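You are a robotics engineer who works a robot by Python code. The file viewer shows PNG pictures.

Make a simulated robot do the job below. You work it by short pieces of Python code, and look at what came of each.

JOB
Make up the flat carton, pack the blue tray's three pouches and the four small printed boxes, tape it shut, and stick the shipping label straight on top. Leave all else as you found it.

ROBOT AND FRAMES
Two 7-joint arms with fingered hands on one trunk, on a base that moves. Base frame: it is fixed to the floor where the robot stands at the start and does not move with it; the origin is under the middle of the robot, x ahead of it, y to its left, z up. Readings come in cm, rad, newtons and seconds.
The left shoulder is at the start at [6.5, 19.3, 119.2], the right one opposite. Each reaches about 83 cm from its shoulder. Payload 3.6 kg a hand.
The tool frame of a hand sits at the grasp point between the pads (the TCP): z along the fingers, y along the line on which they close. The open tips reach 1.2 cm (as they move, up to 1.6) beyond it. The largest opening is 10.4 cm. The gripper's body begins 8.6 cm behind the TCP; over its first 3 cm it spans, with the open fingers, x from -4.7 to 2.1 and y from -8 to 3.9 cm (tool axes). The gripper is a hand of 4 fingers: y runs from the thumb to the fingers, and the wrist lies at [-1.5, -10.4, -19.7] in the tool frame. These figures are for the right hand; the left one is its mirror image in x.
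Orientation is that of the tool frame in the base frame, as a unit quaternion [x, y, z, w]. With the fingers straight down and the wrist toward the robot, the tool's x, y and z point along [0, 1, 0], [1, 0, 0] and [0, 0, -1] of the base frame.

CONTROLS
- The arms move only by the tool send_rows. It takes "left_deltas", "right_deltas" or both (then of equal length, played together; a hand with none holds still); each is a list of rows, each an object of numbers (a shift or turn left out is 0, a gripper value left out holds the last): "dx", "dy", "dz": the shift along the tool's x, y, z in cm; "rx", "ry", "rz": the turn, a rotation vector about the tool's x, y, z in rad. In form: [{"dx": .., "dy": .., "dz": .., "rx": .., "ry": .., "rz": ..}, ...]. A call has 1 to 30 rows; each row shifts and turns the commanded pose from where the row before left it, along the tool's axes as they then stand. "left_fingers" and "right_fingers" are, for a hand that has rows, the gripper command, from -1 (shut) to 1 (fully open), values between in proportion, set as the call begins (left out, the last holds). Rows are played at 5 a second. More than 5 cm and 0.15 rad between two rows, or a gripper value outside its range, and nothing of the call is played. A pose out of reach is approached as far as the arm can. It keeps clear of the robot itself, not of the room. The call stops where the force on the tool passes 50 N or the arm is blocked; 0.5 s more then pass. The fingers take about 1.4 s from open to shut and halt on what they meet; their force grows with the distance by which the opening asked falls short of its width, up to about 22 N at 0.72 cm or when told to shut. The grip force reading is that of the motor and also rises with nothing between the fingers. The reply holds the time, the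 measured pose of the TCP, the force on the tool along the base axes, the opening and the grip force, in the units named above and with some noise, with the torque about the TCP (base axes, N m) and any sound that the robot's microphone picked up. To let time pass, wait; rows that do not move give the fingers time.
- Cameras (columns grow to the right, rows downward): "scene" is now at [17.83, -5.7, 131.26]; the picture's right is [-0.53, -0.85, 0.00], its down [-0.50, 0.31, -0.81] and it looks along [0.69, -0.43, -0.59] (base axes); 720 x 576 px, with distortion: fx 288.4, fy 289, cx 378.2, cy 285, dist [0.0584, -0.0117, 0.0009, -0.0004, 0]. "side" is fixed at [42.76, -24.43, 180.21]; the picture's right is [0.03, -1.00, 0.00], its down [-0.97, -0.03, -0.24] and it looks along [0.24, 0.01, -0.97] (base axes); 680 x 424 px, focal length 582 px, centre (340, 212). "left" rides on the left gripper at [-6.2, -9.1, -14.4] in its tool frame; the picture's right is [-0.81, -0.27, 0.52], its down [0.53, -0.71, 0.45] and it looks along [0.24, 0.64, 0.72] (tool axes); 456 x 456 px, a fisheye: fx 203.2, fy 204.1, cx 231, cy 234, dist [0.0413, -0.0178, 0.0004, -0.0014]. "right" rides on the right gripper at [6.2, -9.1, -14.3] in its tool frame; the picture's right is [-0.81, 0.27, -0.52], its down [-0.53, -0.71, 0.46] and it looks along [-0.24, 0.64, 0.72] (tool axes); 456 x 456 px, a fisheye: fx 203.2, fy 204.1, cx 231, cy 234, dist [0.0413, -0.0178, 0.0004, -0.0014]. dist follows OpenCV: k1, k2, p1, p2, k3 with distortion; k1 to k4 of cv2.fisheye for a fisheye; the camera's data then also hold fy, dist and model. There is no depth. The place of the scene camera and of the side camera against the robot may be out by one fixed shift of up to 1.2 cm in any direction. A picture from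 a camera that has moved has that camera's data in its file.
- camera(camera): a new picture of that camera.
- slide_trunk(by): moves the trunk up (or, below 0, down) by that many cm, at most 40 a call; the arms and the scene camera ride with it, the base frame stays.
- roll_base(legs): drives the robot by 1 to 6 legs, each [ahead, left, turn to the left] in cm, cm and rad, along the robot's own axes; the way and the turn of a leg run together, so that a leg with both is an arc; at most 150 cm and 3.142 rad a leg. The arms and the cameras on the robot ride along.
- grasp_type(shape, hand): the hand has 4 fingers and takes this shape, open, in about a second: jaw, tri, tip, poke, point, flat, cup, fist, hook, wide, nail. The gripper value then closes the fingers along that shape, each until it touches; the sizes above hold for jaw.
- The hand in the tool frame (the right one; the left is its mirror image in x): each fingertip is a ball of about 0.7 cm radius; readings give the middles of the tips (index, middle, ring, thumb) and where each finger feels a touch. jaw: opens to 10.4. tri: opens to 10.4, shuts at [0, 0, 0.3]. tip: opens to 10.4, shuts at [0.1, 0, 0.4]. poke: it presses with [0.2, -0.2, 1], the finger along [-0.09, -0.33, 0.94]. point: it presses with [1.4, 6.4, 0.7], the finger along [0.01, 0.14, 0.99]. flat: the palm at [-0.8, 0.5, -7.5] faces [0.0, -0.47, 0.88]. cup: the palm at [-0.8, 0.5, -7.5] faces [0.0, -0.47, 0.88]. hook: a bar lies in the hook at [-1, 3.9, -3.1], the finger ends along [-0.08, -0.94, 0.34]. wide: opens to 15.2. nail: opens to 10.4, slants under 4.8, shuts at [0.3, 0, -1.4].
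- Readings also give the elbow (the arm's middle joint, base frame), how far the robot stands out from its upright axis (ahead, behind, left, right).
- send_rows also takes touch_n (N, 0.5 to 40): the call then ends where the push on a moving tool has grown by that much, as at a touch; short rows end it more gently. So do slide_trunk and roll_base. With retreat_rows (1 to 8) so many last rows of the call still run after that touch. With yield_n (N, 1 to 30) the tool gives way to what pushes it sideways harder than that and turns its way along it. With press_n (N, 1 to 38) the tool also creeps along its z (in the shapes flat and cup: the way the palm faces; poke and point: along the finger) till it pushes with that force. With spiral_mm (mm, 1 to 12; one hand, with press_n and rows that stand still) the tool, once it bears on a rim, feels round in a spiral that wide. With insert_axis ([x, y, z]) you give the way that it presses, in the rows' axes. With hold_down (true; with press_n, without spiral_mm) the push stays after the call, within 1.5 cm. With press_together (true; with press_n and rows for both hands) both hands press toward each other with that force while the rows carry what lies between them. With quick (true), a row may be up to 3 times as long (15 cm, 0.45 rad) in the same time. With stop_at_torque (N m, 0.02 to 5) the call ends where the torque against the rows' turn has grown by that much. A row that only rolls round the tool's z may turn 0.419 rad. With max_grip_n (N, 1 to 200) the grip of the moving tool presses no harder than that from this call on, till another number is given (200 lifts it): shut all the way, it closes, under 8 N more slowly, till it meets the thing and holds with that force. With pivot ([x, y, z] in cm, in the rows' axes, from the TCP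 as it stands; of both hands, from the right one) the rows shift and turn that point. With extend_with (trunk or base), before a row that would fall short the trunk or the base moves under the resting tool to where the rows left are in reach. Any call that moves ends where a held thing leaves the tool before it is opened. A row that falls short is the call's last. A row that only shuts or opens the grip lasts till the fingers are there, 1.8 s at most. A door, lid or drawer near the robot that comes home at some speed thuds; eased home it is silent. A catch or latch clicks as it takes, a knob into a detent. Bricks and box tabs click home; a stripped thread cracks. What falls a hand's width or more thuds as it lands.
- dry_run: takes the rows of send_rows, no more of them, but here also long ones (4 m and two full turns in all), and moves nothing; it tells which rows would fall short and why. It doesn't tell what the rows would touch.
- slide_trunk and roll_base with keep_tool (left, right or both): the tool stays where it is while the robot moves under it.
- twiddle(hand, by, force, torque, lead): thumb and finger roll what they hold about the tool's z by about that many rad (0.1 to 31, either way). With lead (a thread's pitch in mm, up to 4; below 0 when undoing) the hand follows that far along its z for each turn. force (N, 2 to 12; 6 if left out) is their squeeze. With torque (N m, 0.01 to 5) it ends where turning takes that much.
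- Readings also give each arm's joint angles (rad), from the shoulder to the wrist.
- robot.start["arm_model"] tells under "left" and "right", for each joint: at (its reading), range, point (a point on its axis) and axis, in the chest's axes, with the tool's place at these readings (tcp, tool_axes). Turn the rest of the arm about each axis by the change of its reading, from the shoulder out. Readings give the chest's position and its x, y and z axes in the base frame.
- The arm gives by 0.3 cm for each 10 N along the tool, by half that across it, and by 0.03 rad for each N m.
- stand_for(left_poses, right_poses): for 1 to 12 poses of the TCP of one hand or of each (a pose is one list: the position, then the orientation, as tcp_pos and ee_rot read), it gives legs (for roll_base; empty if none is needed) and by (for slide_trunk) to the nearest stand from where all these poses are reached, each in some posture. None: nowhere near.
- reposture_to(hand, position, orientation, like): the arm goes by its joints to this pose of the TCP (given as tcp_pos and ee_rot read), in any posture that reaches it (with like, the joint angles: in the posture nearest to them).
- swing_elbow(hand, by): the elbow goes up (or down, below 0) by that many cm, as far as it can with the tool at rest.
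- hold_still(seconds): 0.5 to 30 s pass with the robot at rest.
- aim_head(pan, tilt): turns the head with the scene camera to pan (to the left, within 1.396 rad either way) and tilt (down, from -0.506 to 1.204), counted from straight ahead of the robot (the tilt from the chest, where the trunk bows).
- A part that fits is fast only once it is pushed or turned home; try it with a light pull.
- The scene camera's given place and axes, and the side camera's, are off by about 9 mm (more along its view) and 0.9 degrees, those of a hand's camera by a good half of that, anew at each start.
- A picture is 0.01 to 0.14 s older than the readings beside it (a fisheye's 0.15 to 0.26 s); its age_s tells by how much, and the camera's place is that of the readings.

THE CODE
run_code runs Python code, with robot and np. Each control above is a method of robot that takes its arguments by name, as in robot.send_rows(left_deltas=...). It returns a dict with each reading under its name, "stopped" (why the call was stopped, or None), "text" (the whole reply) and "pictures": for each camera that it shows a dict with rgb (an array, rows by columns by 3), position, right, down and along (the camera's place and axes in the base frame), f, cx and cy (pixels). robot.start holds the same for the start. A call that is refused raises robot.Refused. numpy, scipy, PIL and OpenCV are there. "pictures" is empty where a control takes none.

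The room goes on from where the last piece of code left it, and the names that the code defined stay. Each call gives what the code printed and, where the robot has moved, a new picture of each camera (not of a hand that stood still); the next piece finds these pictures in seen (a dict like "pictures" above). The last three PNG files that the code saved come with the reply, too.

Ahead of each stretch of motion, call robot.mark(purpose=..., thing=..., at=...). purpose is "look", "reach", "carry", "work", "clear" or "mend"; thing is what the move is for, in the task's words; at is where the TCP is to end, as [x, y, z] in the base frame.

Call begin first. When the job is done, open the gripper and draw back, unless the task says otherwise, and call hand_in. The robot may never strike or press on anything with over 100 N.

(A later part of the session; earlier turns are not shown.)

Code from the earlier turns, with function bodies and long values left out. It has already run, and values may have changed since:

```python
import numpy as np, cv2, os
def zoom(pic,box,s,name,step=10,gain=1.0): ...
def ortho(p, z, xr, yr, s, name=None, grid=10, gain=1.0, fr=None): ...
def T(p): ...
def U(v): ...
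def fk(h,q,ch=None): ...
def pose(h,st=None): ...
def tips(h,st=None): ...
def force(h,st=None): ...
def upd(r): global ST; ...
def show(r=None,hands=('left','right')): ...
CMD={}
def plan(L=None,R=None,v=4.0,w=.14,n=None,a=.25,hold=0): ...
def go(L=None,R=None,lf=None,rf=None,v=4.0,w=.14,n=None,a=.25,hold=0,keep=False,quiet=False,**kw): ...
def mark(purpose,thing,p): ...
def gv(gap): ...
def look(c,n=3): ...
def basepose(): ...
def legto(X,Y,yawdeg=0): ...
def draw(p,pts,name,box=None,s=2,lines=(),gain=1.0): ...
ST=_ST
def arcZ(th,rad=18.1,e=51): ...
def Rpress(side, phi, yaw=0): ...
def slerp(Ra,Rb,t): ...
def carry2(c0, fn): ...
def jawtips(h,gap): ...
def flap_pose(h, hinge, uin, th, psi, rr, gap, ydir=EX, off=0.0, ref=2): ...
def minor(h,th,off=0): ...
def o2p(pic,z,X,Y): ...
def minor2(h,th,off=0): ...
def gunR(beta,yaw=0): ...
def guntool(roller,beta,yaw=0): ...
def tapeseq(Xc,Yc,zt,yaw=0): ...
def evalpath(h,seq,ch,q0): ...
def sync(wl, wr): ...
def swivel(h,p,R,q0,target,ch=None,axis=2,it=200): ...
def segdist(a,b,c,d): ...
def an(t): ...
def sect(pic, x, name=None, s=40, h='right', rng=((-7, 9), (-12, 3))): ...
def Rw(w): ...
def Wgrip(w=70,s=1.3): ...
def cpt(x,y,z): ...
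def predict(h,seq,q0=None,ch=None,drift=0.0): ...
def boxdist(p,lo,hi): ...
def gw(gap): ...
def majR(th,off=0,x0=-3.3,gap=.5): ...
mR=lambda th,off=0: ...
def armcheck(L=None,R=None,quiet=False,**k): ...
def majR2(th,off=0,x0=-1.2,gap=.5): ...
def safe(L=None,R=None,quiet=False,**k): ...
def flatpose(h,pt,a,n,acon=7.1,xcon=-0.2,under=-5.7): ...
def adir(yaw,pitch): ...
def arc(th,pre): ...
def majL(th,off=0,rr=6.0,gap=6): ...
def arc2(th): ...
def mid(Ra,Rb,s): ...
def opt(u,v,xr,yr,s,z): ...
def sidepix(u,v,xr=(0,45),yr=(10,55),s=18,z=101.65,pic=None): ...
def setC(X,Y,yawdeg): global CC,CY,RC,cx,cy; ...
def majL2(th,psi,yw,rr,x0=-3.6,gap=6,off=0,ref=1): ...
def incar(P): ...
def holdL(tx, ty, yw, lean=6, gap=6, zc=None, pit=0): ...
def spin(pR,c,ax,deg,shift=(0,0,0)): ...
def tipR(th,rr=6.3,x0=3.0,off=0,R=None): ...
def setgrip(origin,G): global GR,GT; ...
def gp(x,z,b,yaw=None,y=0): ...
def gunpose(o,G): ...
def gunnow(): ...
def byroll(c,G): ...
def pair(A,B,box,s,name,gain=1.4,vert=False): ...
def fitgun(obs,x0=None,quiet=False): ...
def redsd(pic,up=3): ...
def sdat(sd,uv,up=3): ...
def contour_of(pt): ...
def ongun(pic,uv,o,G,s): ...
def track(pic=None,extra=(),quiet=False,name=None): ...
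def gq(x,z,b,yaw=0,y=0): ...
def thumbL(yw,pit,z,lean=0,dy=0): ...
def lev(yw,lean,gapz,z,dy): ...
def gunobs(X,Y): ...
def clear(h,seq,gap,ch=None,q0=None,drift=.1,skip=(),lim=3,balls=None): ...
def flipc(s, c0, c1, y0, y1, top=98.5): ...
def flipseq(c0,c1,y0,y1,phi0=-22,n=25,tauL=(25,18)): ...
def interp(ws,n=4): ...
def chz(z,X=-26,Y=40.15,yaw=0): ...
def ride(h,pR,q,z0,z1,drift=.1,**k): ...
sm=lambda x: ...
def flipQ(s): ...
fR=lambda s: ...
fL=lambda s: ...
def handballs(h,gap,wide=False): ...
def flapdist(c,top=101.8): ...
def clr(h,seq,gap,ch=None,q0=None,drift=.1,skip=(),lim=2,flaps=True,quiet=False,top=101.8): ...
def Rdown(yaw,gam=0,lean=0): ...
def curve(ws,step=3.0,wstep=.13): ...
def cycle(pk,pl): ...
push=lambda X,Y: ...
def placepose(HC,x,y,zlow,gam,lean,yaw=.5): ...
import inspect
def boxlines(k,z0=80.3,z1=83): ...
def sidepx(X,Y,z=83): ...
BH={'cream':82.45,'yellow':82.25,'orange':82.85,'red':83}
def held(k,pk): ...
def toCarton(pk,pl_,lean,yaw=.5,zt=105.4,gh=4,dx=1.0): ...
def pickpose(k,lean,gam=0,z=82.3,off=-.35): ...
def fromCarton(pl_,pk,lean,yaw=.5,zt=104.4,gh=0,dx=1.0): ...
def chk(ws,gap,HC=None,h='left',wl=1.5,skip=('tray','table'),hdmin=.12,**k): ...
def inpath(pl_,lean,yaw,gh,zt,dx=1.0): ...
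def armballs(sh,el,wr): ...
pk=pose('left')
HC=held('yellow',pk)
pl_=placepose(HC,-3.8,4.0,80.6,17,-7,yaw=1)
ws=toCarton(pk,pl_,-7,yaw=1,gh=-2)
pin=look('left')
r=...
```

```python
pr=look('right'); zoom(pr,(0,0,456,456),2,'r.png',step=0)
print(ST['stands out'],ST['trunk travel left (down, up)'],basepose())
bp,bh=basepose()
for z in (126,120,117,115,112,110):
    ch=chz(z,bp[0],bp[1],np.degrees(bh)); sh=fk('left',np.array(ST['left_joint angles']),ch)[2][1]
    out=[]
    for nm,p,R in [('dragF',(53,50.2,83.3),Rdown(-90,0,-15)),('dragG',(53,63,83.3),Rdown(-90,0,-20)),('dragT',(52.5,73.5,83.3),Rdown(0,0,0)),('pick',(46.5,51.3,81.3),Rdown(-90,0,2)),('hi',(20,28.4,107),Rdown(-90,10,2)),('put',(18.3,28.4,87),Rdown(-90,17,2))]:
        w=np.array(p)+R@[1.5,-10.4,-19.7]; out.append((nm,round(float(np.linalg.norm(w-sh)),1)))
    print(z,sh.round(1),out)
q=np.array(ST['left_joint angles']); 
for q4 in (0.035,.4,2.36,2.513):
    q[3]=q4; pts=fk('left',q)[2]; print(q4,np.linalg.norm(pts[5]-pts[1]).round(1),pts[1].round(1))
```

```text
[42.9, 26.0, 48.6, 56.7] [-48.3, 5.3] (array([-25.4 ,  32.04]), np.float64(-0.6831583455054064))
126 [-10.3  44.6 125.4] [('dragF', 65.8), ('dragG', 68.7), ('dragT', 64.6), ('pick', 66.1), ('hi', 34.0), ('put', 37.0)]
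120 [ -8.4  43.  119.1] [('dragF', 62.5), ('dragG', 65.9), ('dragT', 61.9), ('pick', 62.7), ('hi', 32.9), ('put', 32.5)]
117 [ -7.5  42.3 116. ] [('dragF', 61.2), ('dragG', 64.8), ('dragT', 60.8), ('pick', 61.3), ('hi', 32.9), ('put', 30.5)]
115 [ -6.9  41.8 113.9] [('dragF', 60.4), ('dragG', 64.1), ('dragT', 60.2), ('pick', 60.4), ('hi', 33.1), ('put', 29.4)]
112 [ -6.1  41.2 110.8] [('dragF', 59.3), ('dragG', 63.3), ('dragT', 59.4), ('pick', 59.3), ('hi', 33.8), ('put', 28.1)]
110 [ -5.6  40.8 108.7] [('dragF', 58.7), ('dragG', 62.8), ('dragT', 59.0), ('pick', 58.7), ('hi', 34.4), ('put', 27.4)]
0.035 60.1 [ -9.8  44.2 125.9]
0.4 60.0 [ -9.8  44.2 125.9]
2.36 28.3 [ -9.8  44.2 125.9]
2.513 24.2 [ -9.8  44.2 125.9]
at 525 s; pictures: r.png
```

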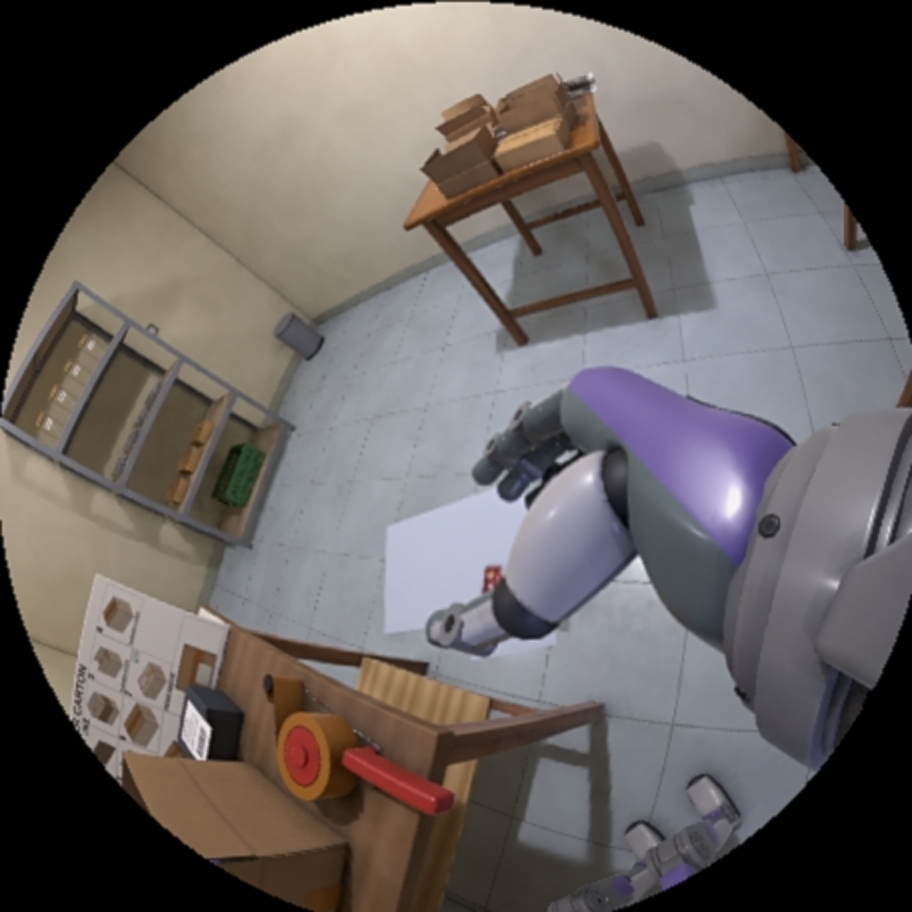

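```python
pl1=pl_
hov=(np.array([43.5,52.5,103.0]),Rdown(-90,0,-12))
w2=inpath(pl1,-7,1,-2,104.4)[::-1][1:]+[(np.array([35,43,104.6]),Rdown(-35,0,-8)),hov]
if chk(w2,5.7,None,v=4.4):
    mark('clear','yellow box',cpt(5,3,101))
    r=go(L=[pose('left')],lf=gv(5.7),n=2,quiet=True); print(r['stopped'],ST['left_finger_gap'])
    r=go(L=w2[:3],v=4.2,quiet=True); print(r['stopped'],[k for k in r if 'leant' in k])
    if not r['stopped'] and chk(w2[3:],6,None,v=4.4):
        mark('reach','Flores pouch',[52.5,50.2,83.5])
        r=go(L=w2[3:],v=4.4,lf=1,quiet=True); print(r['stopped'])
        if not r['stopped']:
            r=robot.grasp_type(shape='wide',hand='left'); upd(r); CMD.clear()
            r=robot.slide_trunk(by=-14); upd(r); CMD.clear(); print(r['stopped'],T(np.array(ST['chest position'])))
show()
p,R=pose('left'); print(((tips('left')-p)@R).round(2))
```

```text
left err 0.01 marg 0.1 1 {'wall': (8.1, 'elbow', 16), 'carton:hand': (1.7, 'm3', 0)} elbow [ 12.  66. 125.]
  rows 22 arm-wall 8.1
None 5.69
None []
left err 0.01 marg 0.15 4 {'wall': (8.1, 'elbow', 10), 'carton:hand': (1.7, 'idx', 3)} elbow [ 12.  66. 125.]
  rows 16 arm-wall 8.1
None
None [-20.23  28.09 112.16]
left p [43.45 52.51 89.1 ] z [ 0.21  0.01 -0.98] y [ 0.   -1.   -0.01] F [ 0.76  0.02 -0.3 ] M [0.03 0.   0.01] gap 15.18 grip 0.1
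    q [ 1.1   1.75 -0.85  1.25  2.48 -1.09 -1.67] elbow [ 13.03  66.14 114.8 ]
right p [-14.4  -15.89  86.96] z [ 0.87  0.25 -0.42] y [ 0.12 -0.94 -0.31] F [-0.64 -0.52 -0.8 ] M [-0.03  0.01 -0.03] gap 6.85 grip 0.0
    q [ 2.1   2.04 -2.17  2.42  0.17 -0.27  2.59] elbow [-58.42  -2.81 109.61]
[[-0.58  8.26 -1.46]
 [ 1.09  8.33 -1.32]
 [ 2.76  8.44 -1.75]
 [-0.02 -8.39 -1.6 ]]
at 536 s; pictures: scene, right, left, side
```

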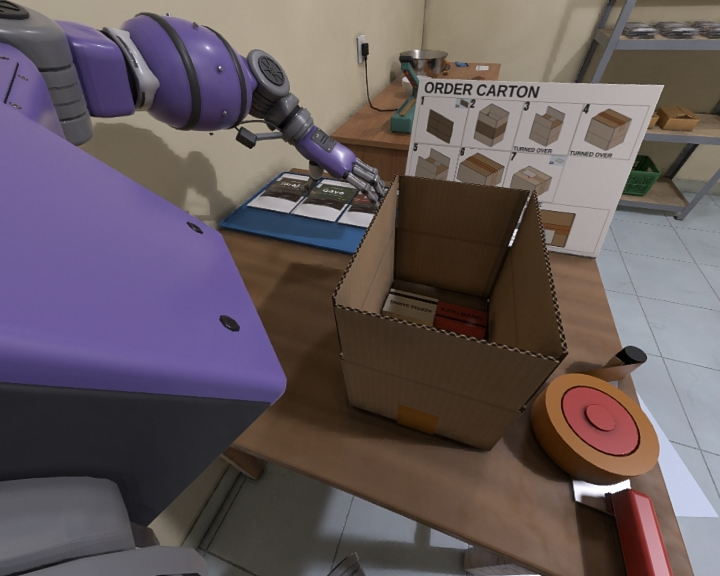

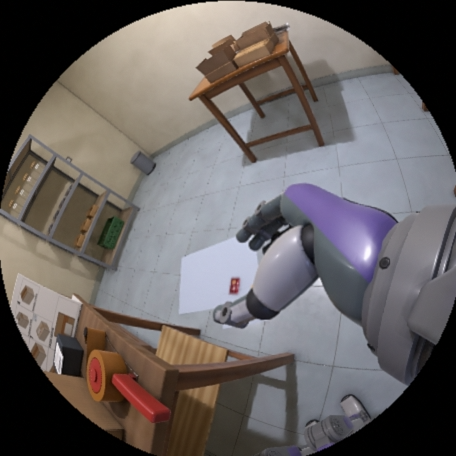

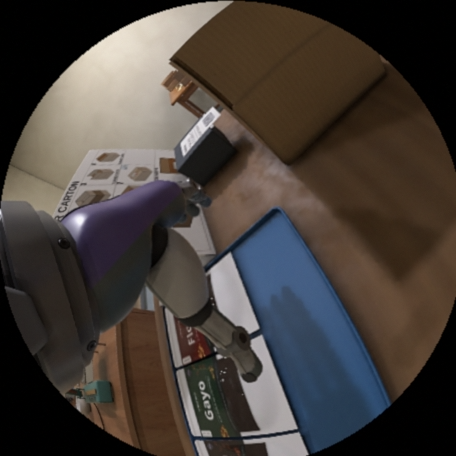

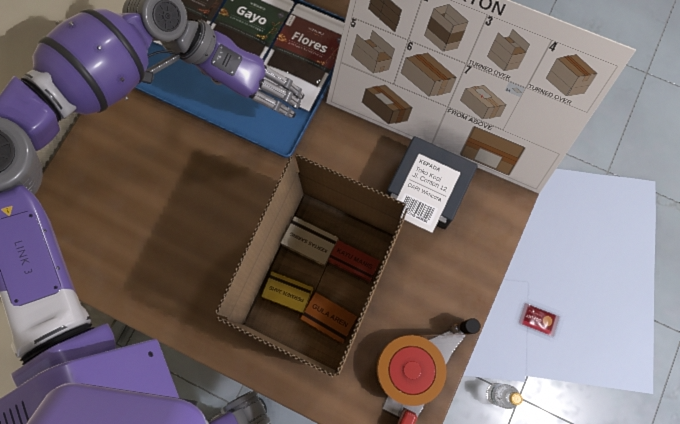

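```python
pl=look('left',5); pc=look('scene',5); ps=look('side',3)
zoom(pl,(170,230,330,456),5,'l.png',gain=1.2)
zoom(pc,(215,155,395,260),6,'c.png',gain=1.2)
print(pl['position'],pc['position'])
```

```text
[ 34.17  61.56 101.93] [ -6.05  28.26 120.27]
at 536 s; pictures: l.png, c.png
```

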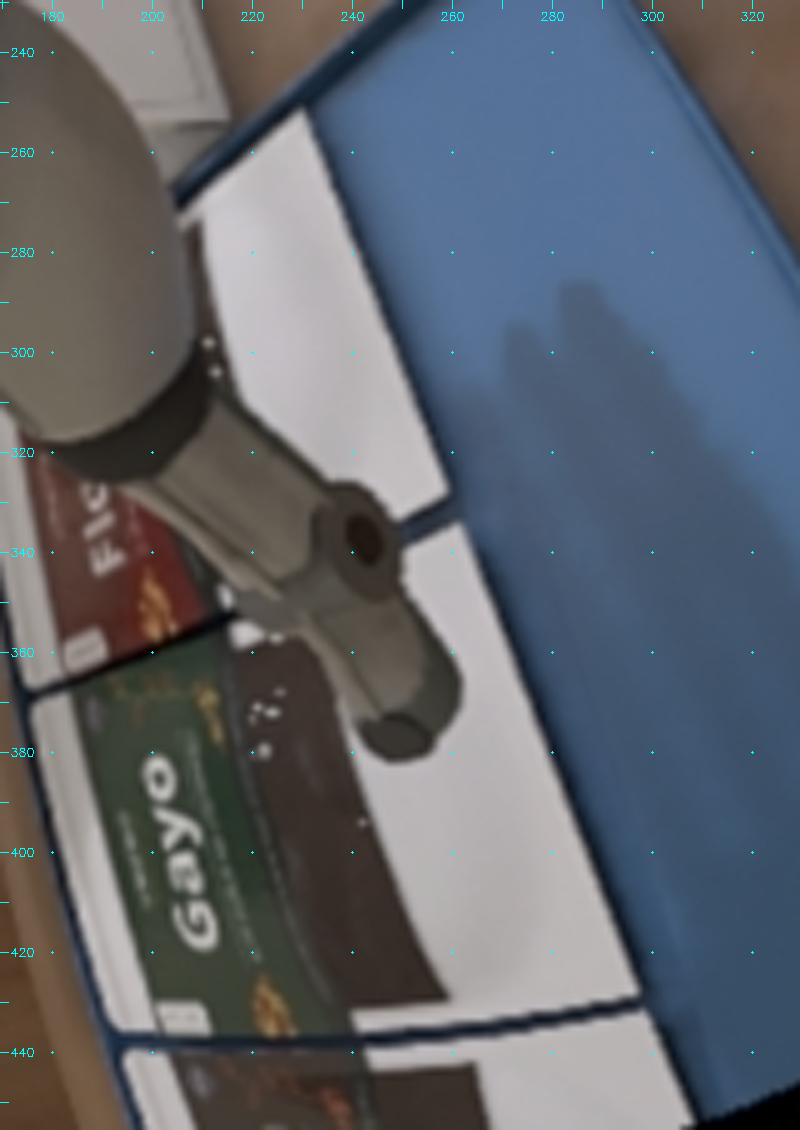

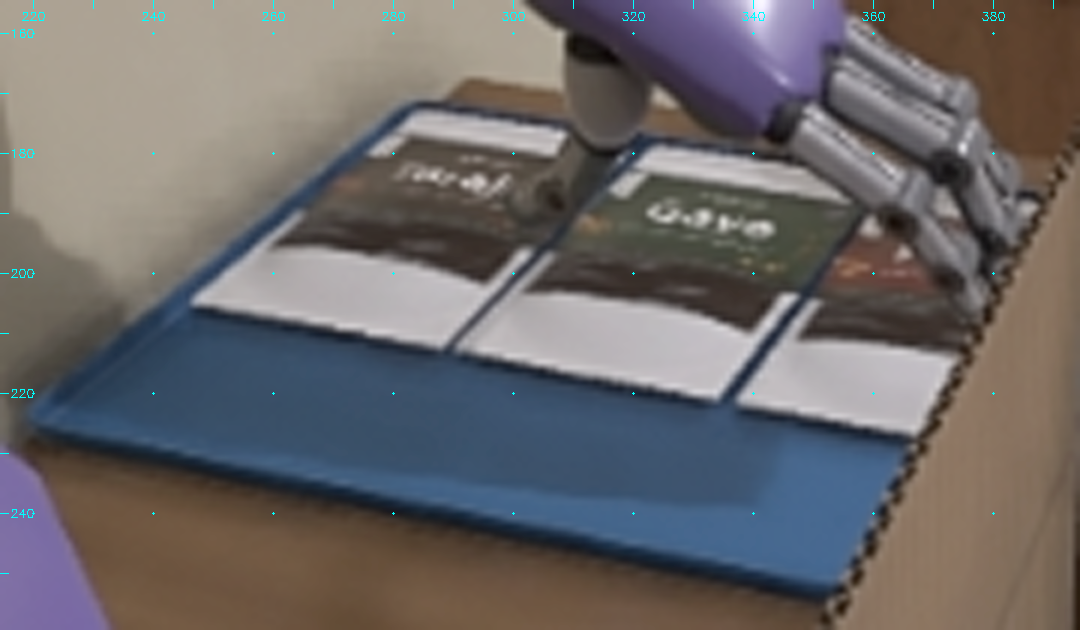

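```python
for z in (80.5,81.2):
    ortho(pl,z,(36,70),(38,84),22,'o%d.png'%(z>81),grid=2,gain=1.3)
ortho(ps,81.2,(36,70),(38,84),22,'o2.png',grid=2,gain=1.3)
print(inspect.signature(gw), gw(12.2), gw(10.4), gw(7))
```

```text
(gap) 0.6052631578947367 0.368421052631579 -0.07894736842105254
at 536 s; pictures: o0.png, o1.png, o2.png
```

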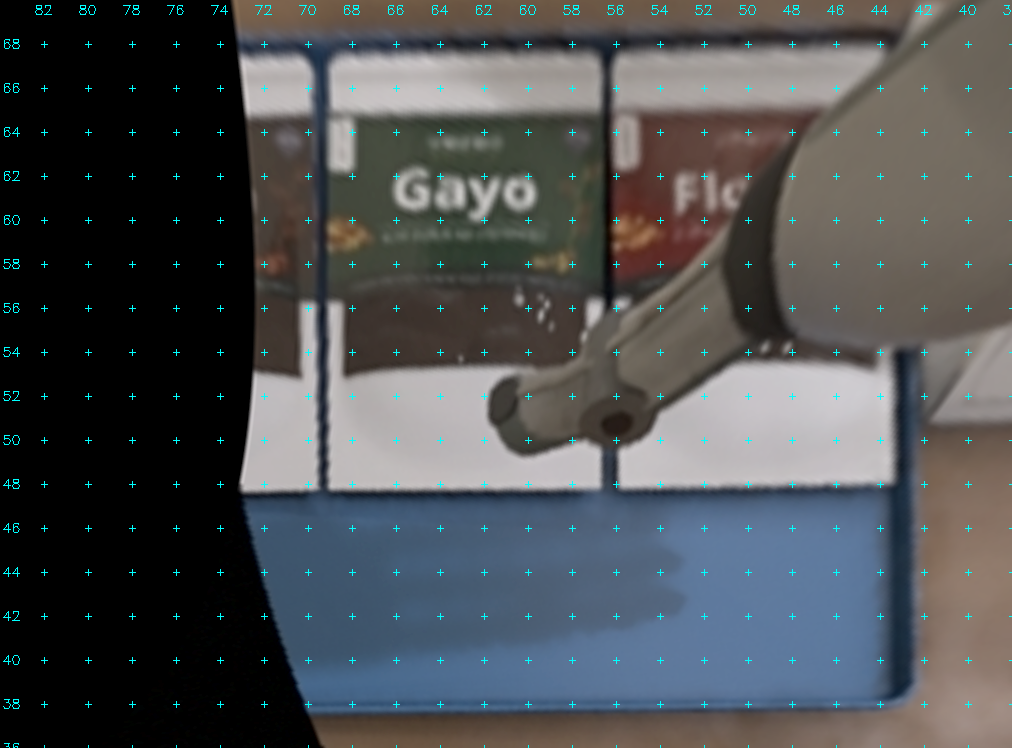

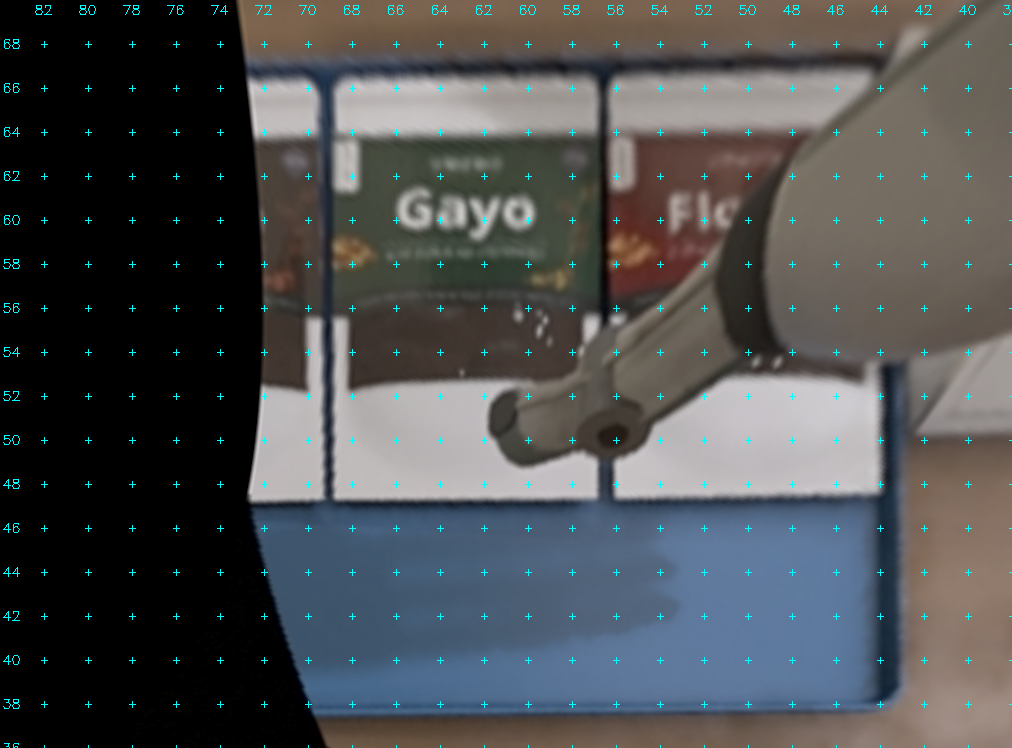

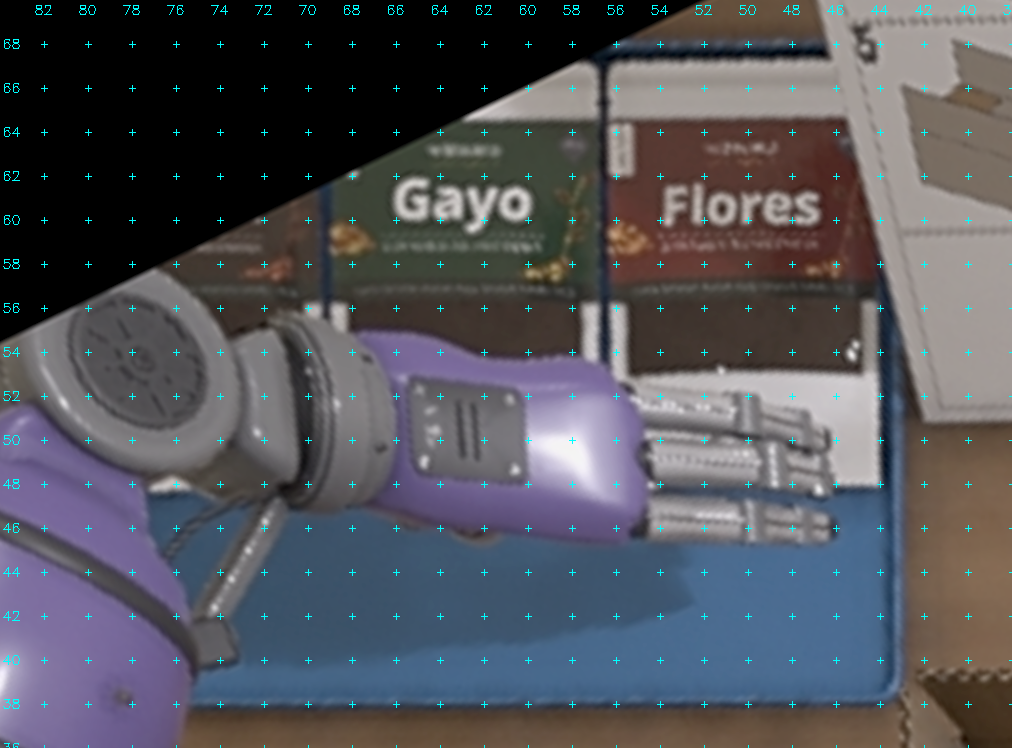

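```python
Rd=Rdown(-90,-1,-14); pd=np.array([53.4,50.1,84.6])
ws=[(np.array([50.5,50.6,86.2]),Rd),(pd,Rd)]
pe=pd+[0,0,-2.6]
print(chk(ws+[(pe,Rd)],5.5,None,v=3,skip=('tray','table')))
print(chk(ws+[(pe,Rd),(np.array([44.6,51.5,82.5]),Rd),(np.array([46.3,51.5,81.0]),Rdown(-90,0,2))],12,None,v=3))
```

```text
left err 0.56 marg 0.16 4 {} elbow [ 23.  52. 106.]
  rows 7 arm-wall 11.3
7 rows: left hand would fall short: row 6 (row 6: the arm is stretched; short by 1.0 cm and 0.0 rad; the last pose is in reach with the trunk moved by -5.0 cm; with extend_with the robot looks for a place from which the rows are in reach)
left fingertips at the last pose, as now bent (base frame): [[90.8, -20.8, 83.4], [92.3, -21.5, 83.7], [93.7, -22.3, 84.5], [98.3, -6.0, 83.4]]
False
left err 182.44 marg 0.03 1 {'card': (0.1, 'k3', 7)} elbow [ -1.  20. 133.]
  rows 19 arm-wall 11.0
19 rows: left hand would fall short: row 8 (row 8: the arm is stretched; short by 1.1 cm and 0.0 rad; another posture of the arm reaches the last pose; with extend_with the robot looks for a place from which the rows are in reach)
left fingertips at the last pose, as now bent (base frame): [[85.3, -16.8, 82.5], [86.8, -17.5, 82.4], [88.3, -18.3, 82.7], [92.8, -2.0, 82.6]]
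False
at 536 s; pictures: scene, side
```

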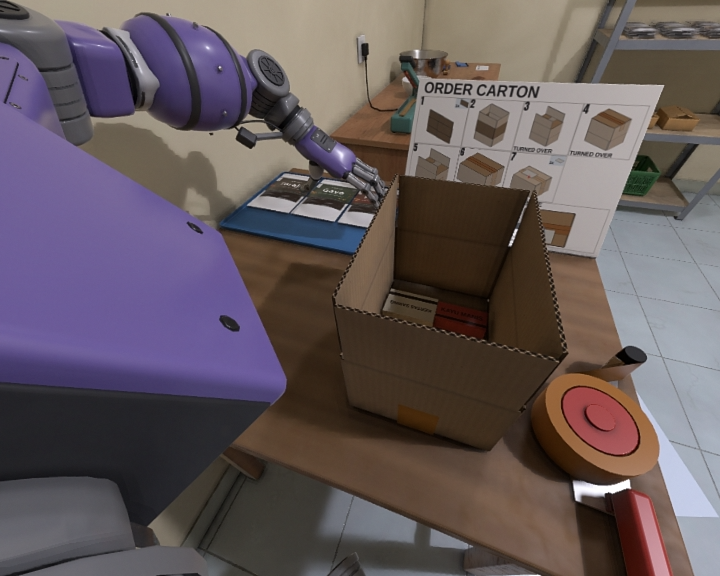

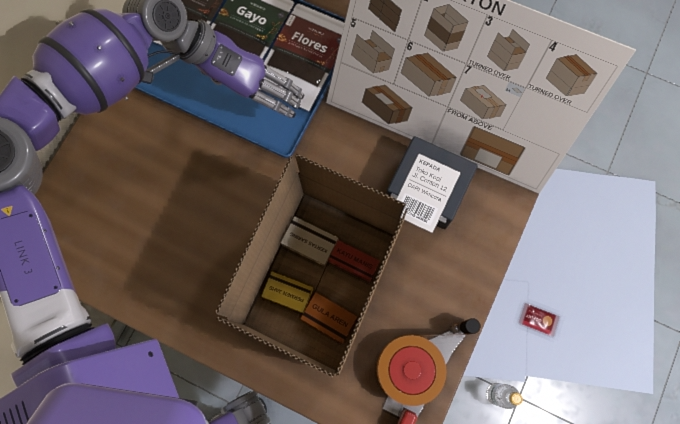

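```python
pr=look('right',5)
zoom(pr,(120,280,400,456),4,'r.png',gain=1.4)
zoom(pc,(180,420,640,576),2.5,'c.png',gain=1.5)
zoom(ps,(60,300,380,424),3.5,'s.png',gain=1.5)
print(pr['position'])
```

```text
[-25.21 -11.89 101.78]
at 536 s; pictures: r.png, c.png, s.png
```

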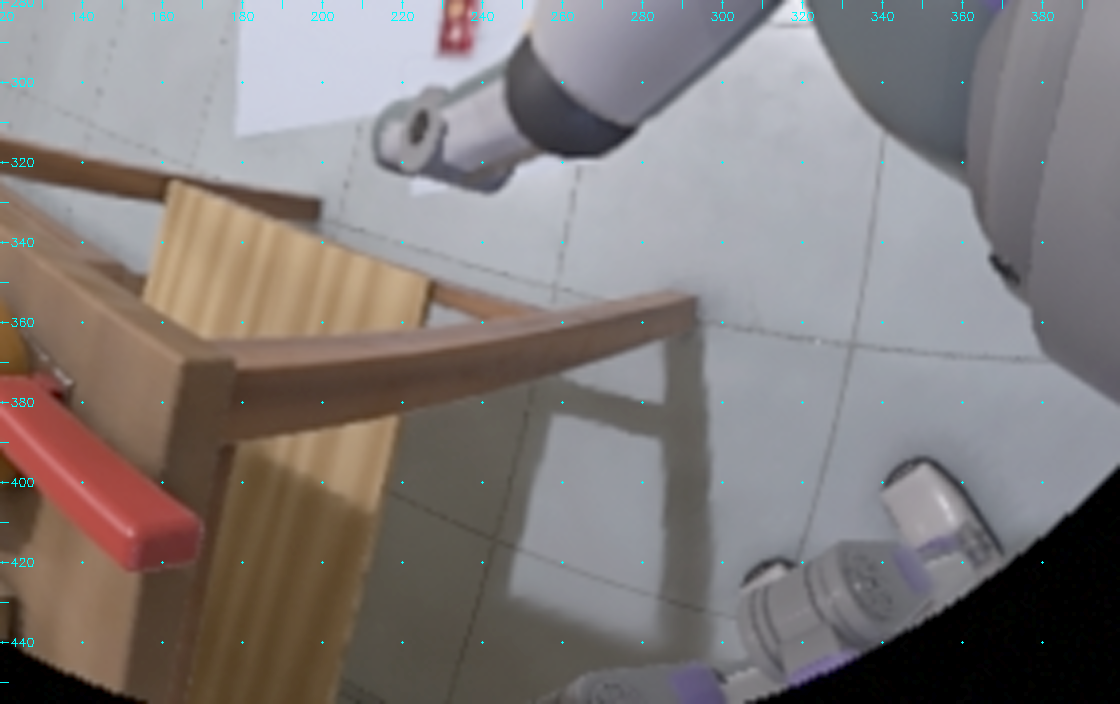

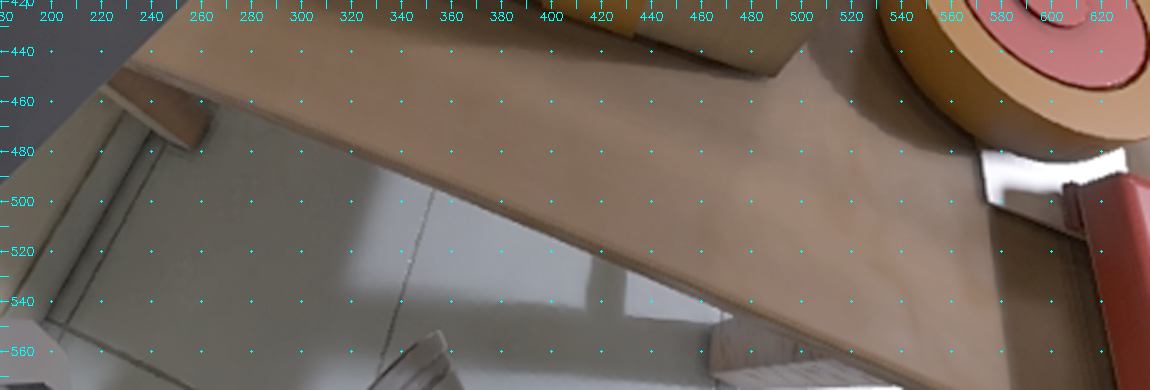

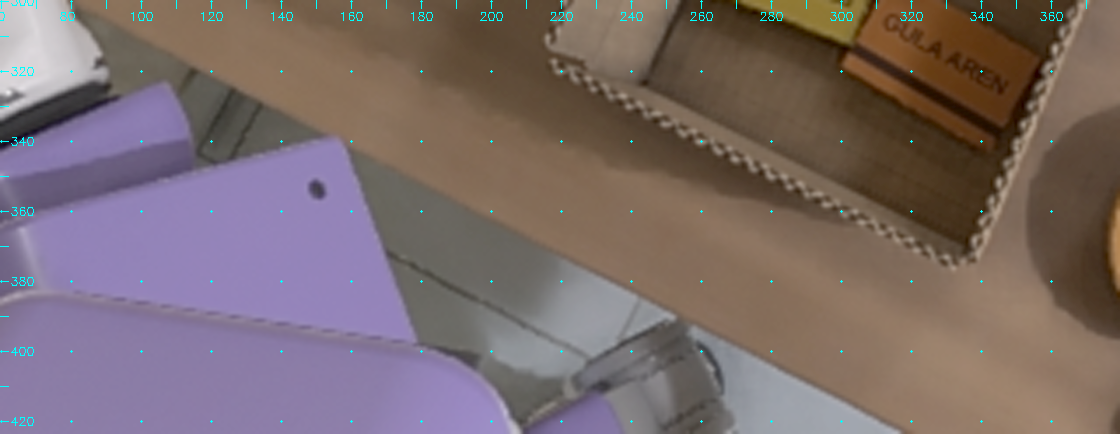

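```python
bp,bh=basepose()
r=robot.roll_base(legs=[legto(bp[0]+3,bp[1]+3,np.degrees(bh))]); upd(r); CMD.clear(); print(r['stopped'],basepose(),pose('left')[0])
Rd=Rdown(-90,-1,-12); pd=np.array([53.8,50.1,84.6])
ws=[(np.array([51.0,51.2,86.4]),Rd),(pd,Rd)]; pe=pd+[0,0,-2.8]
if chk(ws+[(pe,Rd)],5.5,None,v=3):
    r=go(L=ws,lf=gw(5.5),v=2.6,quiet=True); print(r['stopped'])
    r=go(L=[(pe,Rd)],v=.5,touch_n=2,quiet=True); print(r['stopped'])
show(hands=('left',)); p,R=pose('left'); print(tips('left').round(2),ST['left_touch']); print(((tips('left')-p)@R).round(2))
```

```text
None (array([-22.43,  35.08]), np.float64(-0.6861583455054063)) [46.42 55.49 89.12]
left err 0.01 marg 0.44 5 {'wall': (8.4, 'elbow', 0)} elbow [ 22.  60. 104.]
  rows 6 arm-wall 8.3
None
stopped in row 7 (left hand): the force on the tool changed by as much as was asked; the commanded pose now lies on the row's line, as far along as the tool got
left p [53.91 50.06 82.04] z [ 0.21 -0.02 -0.98] y [-0.01 -1.    0.02] F [-0.68 -0.2   2.2 ] M [ 0.01 -0.    0.  ] gap 5.53 grip 0.1
    q [ 1.36  1.22 -0.64  0.73  1.93 -1.31 -1.67] elbow [ 22.34  60.54 104.05]
[[53.33 46.63 81.61]
 [55.05 46.5  81.93]
 [56.59 46.52 82.74]
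 [53.94 53.51 81.59]] [[-0.62, 1.85, 0.36], [1.04, 1.76, 0.32], [2.65, 1.7, -0.07], [0.04, -2.58, 0.34]]
[[-0.65  3.43  0.36]
 [ 1.1   3.55  0.41]
 [ 2.77  3.53 -0.06]
 [-0.08 -3.46  0.39]]
at 541 s; pictures: scene, right, left, side
```

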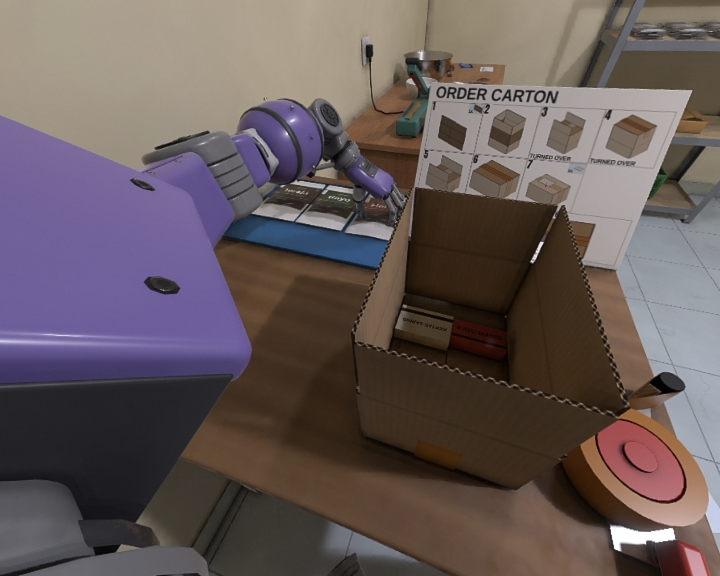

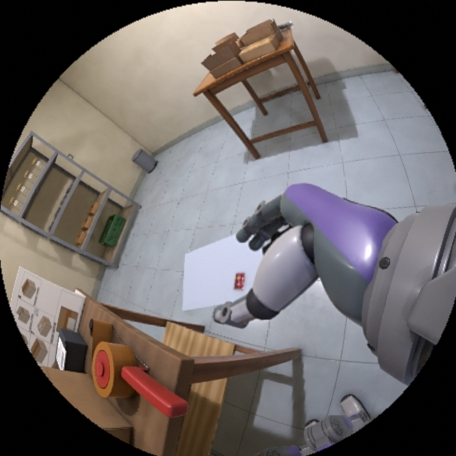

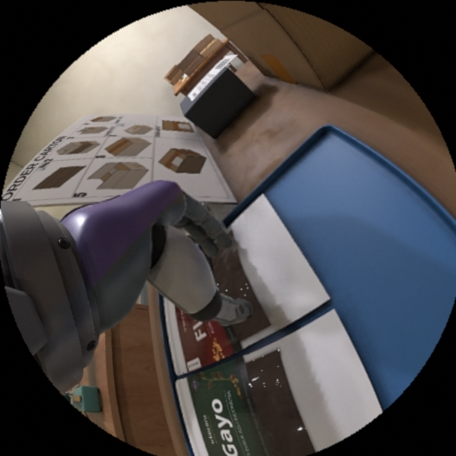

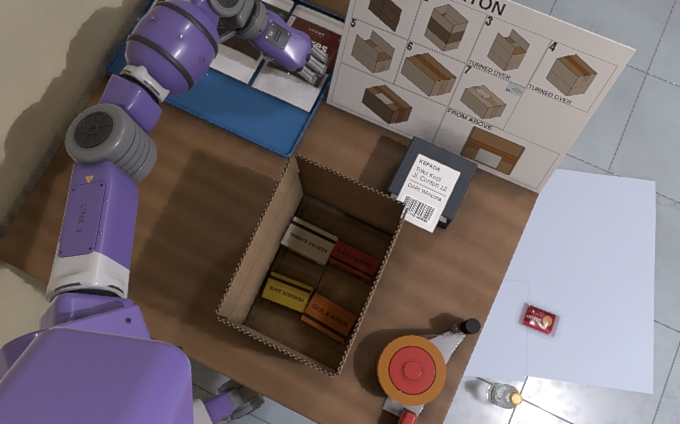

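```python
print(r['text'][:1500])
pl2=look('left',5); pc2=look('scene',5)
zoom(pl2,(160,180,390,456),4,'l.png',gain=1.2)
zoom(pc2,(240,170,420,270),6,'c.png',gain=1.2)
ortho(pl2,81.2,(36,70),(38,84),22,'o.png',grid=2,gain=1.3);
```

```text
clock: 541.2
left_tcp_pos: [95.54, -14.02, 82.04]
left_ee_rot: [0.971, -0.216, 0.102, 0.031]
left_force: [-0.7, 0.1, 2.2]
left_moment: [0.01, -0.01, 0.0]
left_finger_gap: 5.53
left_grasp_force: 0.1
left_shape: wide
left_fingertips: [[-0.65, 3.43, 0.36], [1.1, 3.55, 0.41], [2.77, 3.53, -0.06], [-0.08, -3.46, 0.39]]
left_joint angles: [1.358, 1.215, -0.641, 0.731, 1.93, -1.307, -1.67]
left_elbow: [71.27, 8.74, 104.05]
right_tcp_pos: [9.83, -43.65, 86.91]
right_ee_rot: [0.816, -0.212, 0.535, -0.054]
right_force: [0.0, 0.0, 0.2]
right_moment: [-0.02, 0.02, 0.01]
right_finger_gap: 6.85
right_grasp_force: 0.0
right_shape: jaw
right_fingertips: [[0.59, 4.26, 0.35], [-1.07, 4.17, 0.34], [-2.77, 4.33, -0.03], [-0.05, -4.34, 0.33]]
right_joint angles: [2.107, 2.04, -2.171, 2.423, 0.171, -0.267, 2.595]
right_elbow: [-24.74, -13.33, 109.58]
left joints allow a turn about the tool's z of: [0.175, -0.698]
trunk travel left (down, up): [-34.3, 19.3]
robot x, y, heading: [19.97, 4.4, -1.119]
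stands out: [55.8, 27.5, 72.3, 55.3]
chest position: [22.82, -1.24, 112.25]
chest axes: [[0.3743, -0.7609, -0.53], [0.8973, 0.4414, 0.0001], [0.2339, -0.4756, 0.848]]
head pan, tilt: [1.0, 0.801]
stops so far: 2
stopped in row 7 (left hand): the force on the tool changed by as much as was asked; the commanded pose now lies on the row's line, as far along as the tool got
at 541 s; pictures: l.png, c.png, o.png
```

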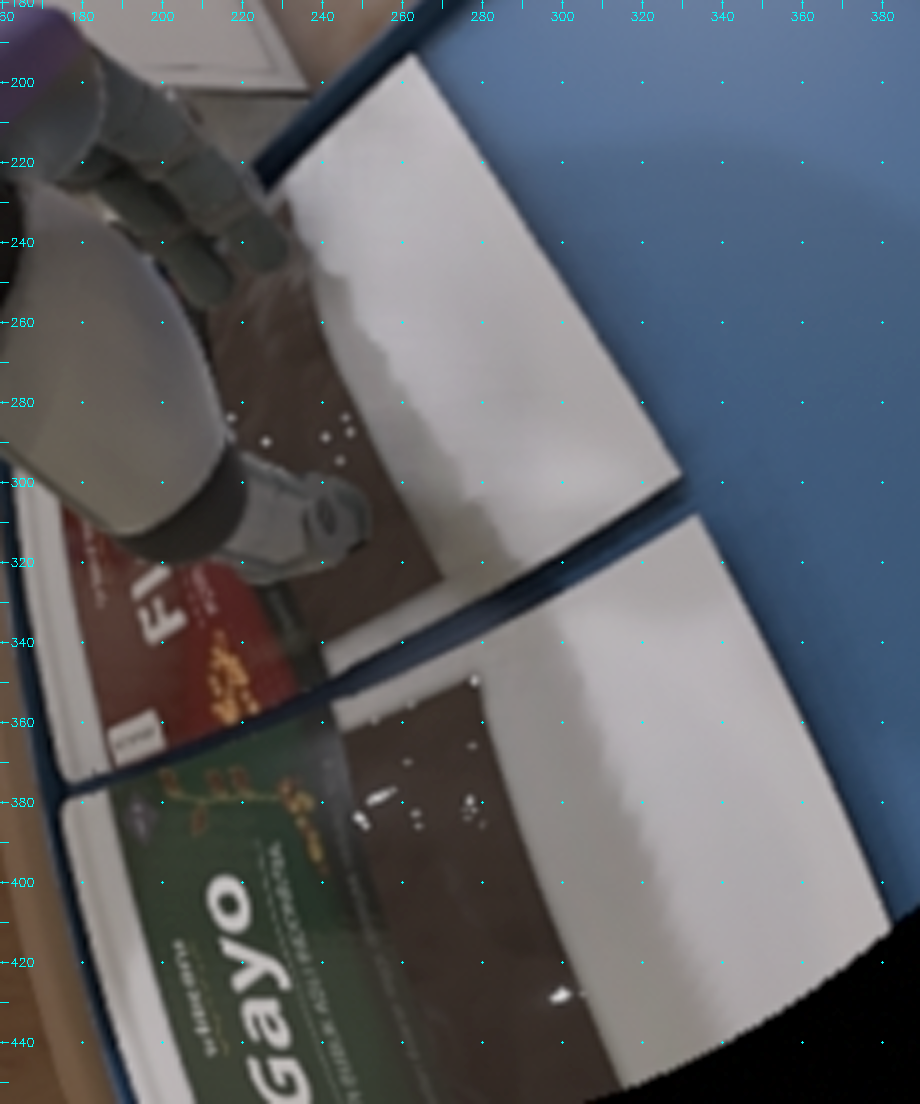

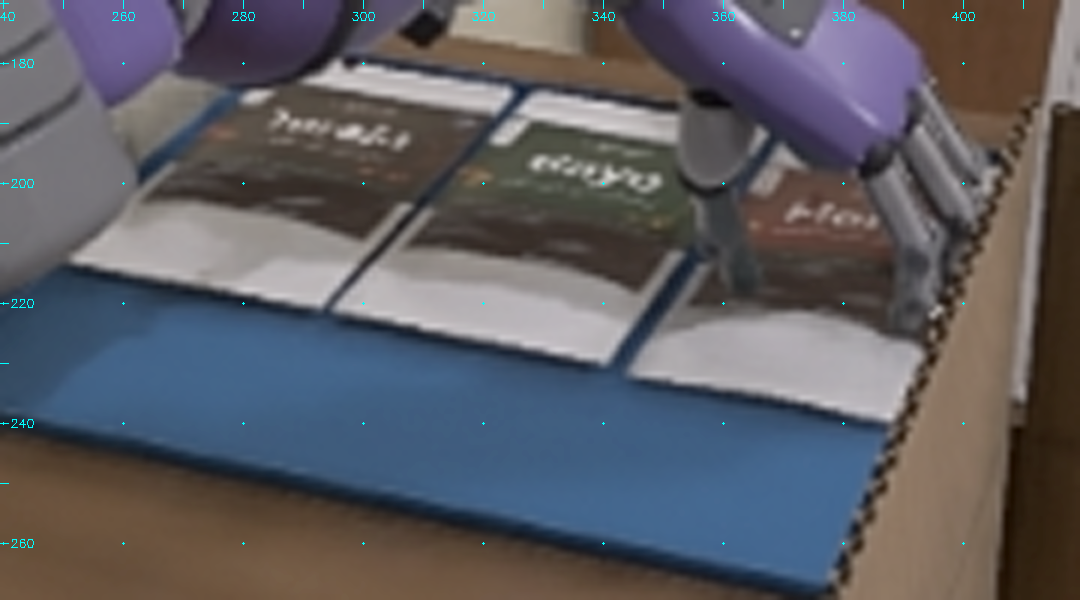

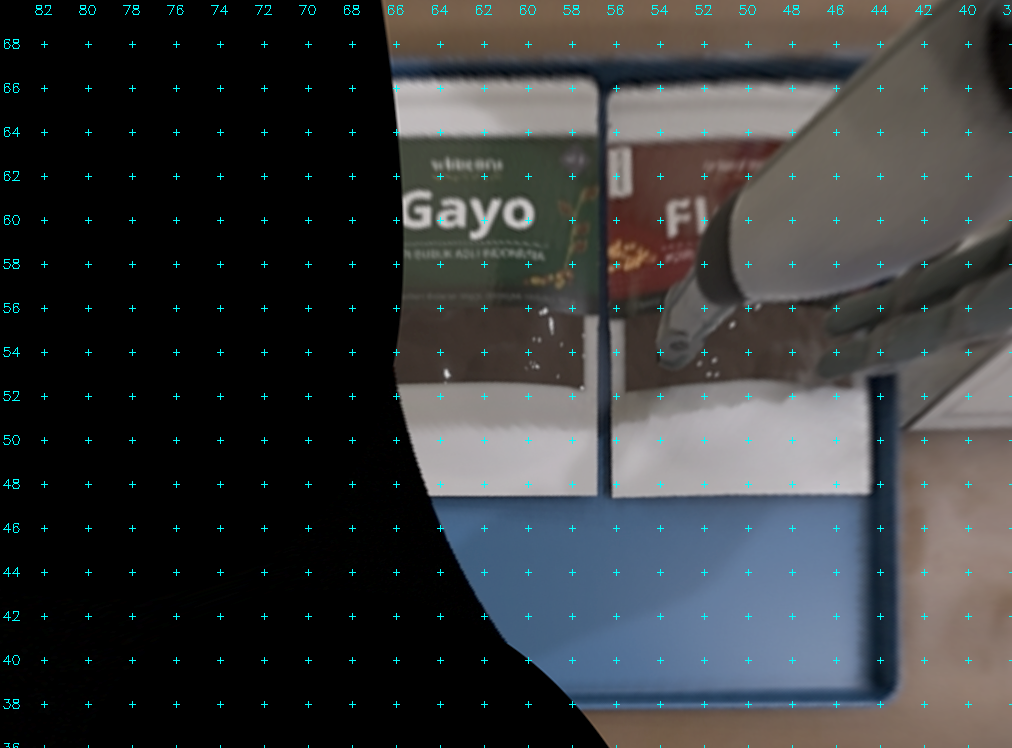

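```python
mark('reach','Flores pouch',pose('left')[0])
p,R=pose('left')
r=go(L=[(p,R)],lf=-1,n=6,max_grip_n=14,quiet=True); print(r['stopped'],r.get('left_touch')); show(hands=('left',)); print(tips('left').round(2))
pl2=look('left',3); zoom(pl2,(160,180,390,456),4,'l.png',gain=1.2)
pc2=look('scene',3); zoom(pc2,(240,170,420,270),6,'c.png',gain=1.2)
```

```text
None None
left p [53.88 50.02 82.07] z [ 0.21 -0.02 -0.98] y [-0.01 -1.    0.02] F [-0.47 -0.88  1.  ] M [-0.   -0.01 -0.02] gap 1.98 grip 0.0
    q [ 1.36  1.22 -0.64  0.73  1.93 -1.31 -1.67] elbow [ 22.34  60.54 104.05]
[[53.41 48.41 81.46]
 [55.04 48.75 81.81]
 [56.59 48.87 82.61]
 [54.09 52.62 81.61]]
at 543 s; pictures: scene, left, side, l.png, c.png
```

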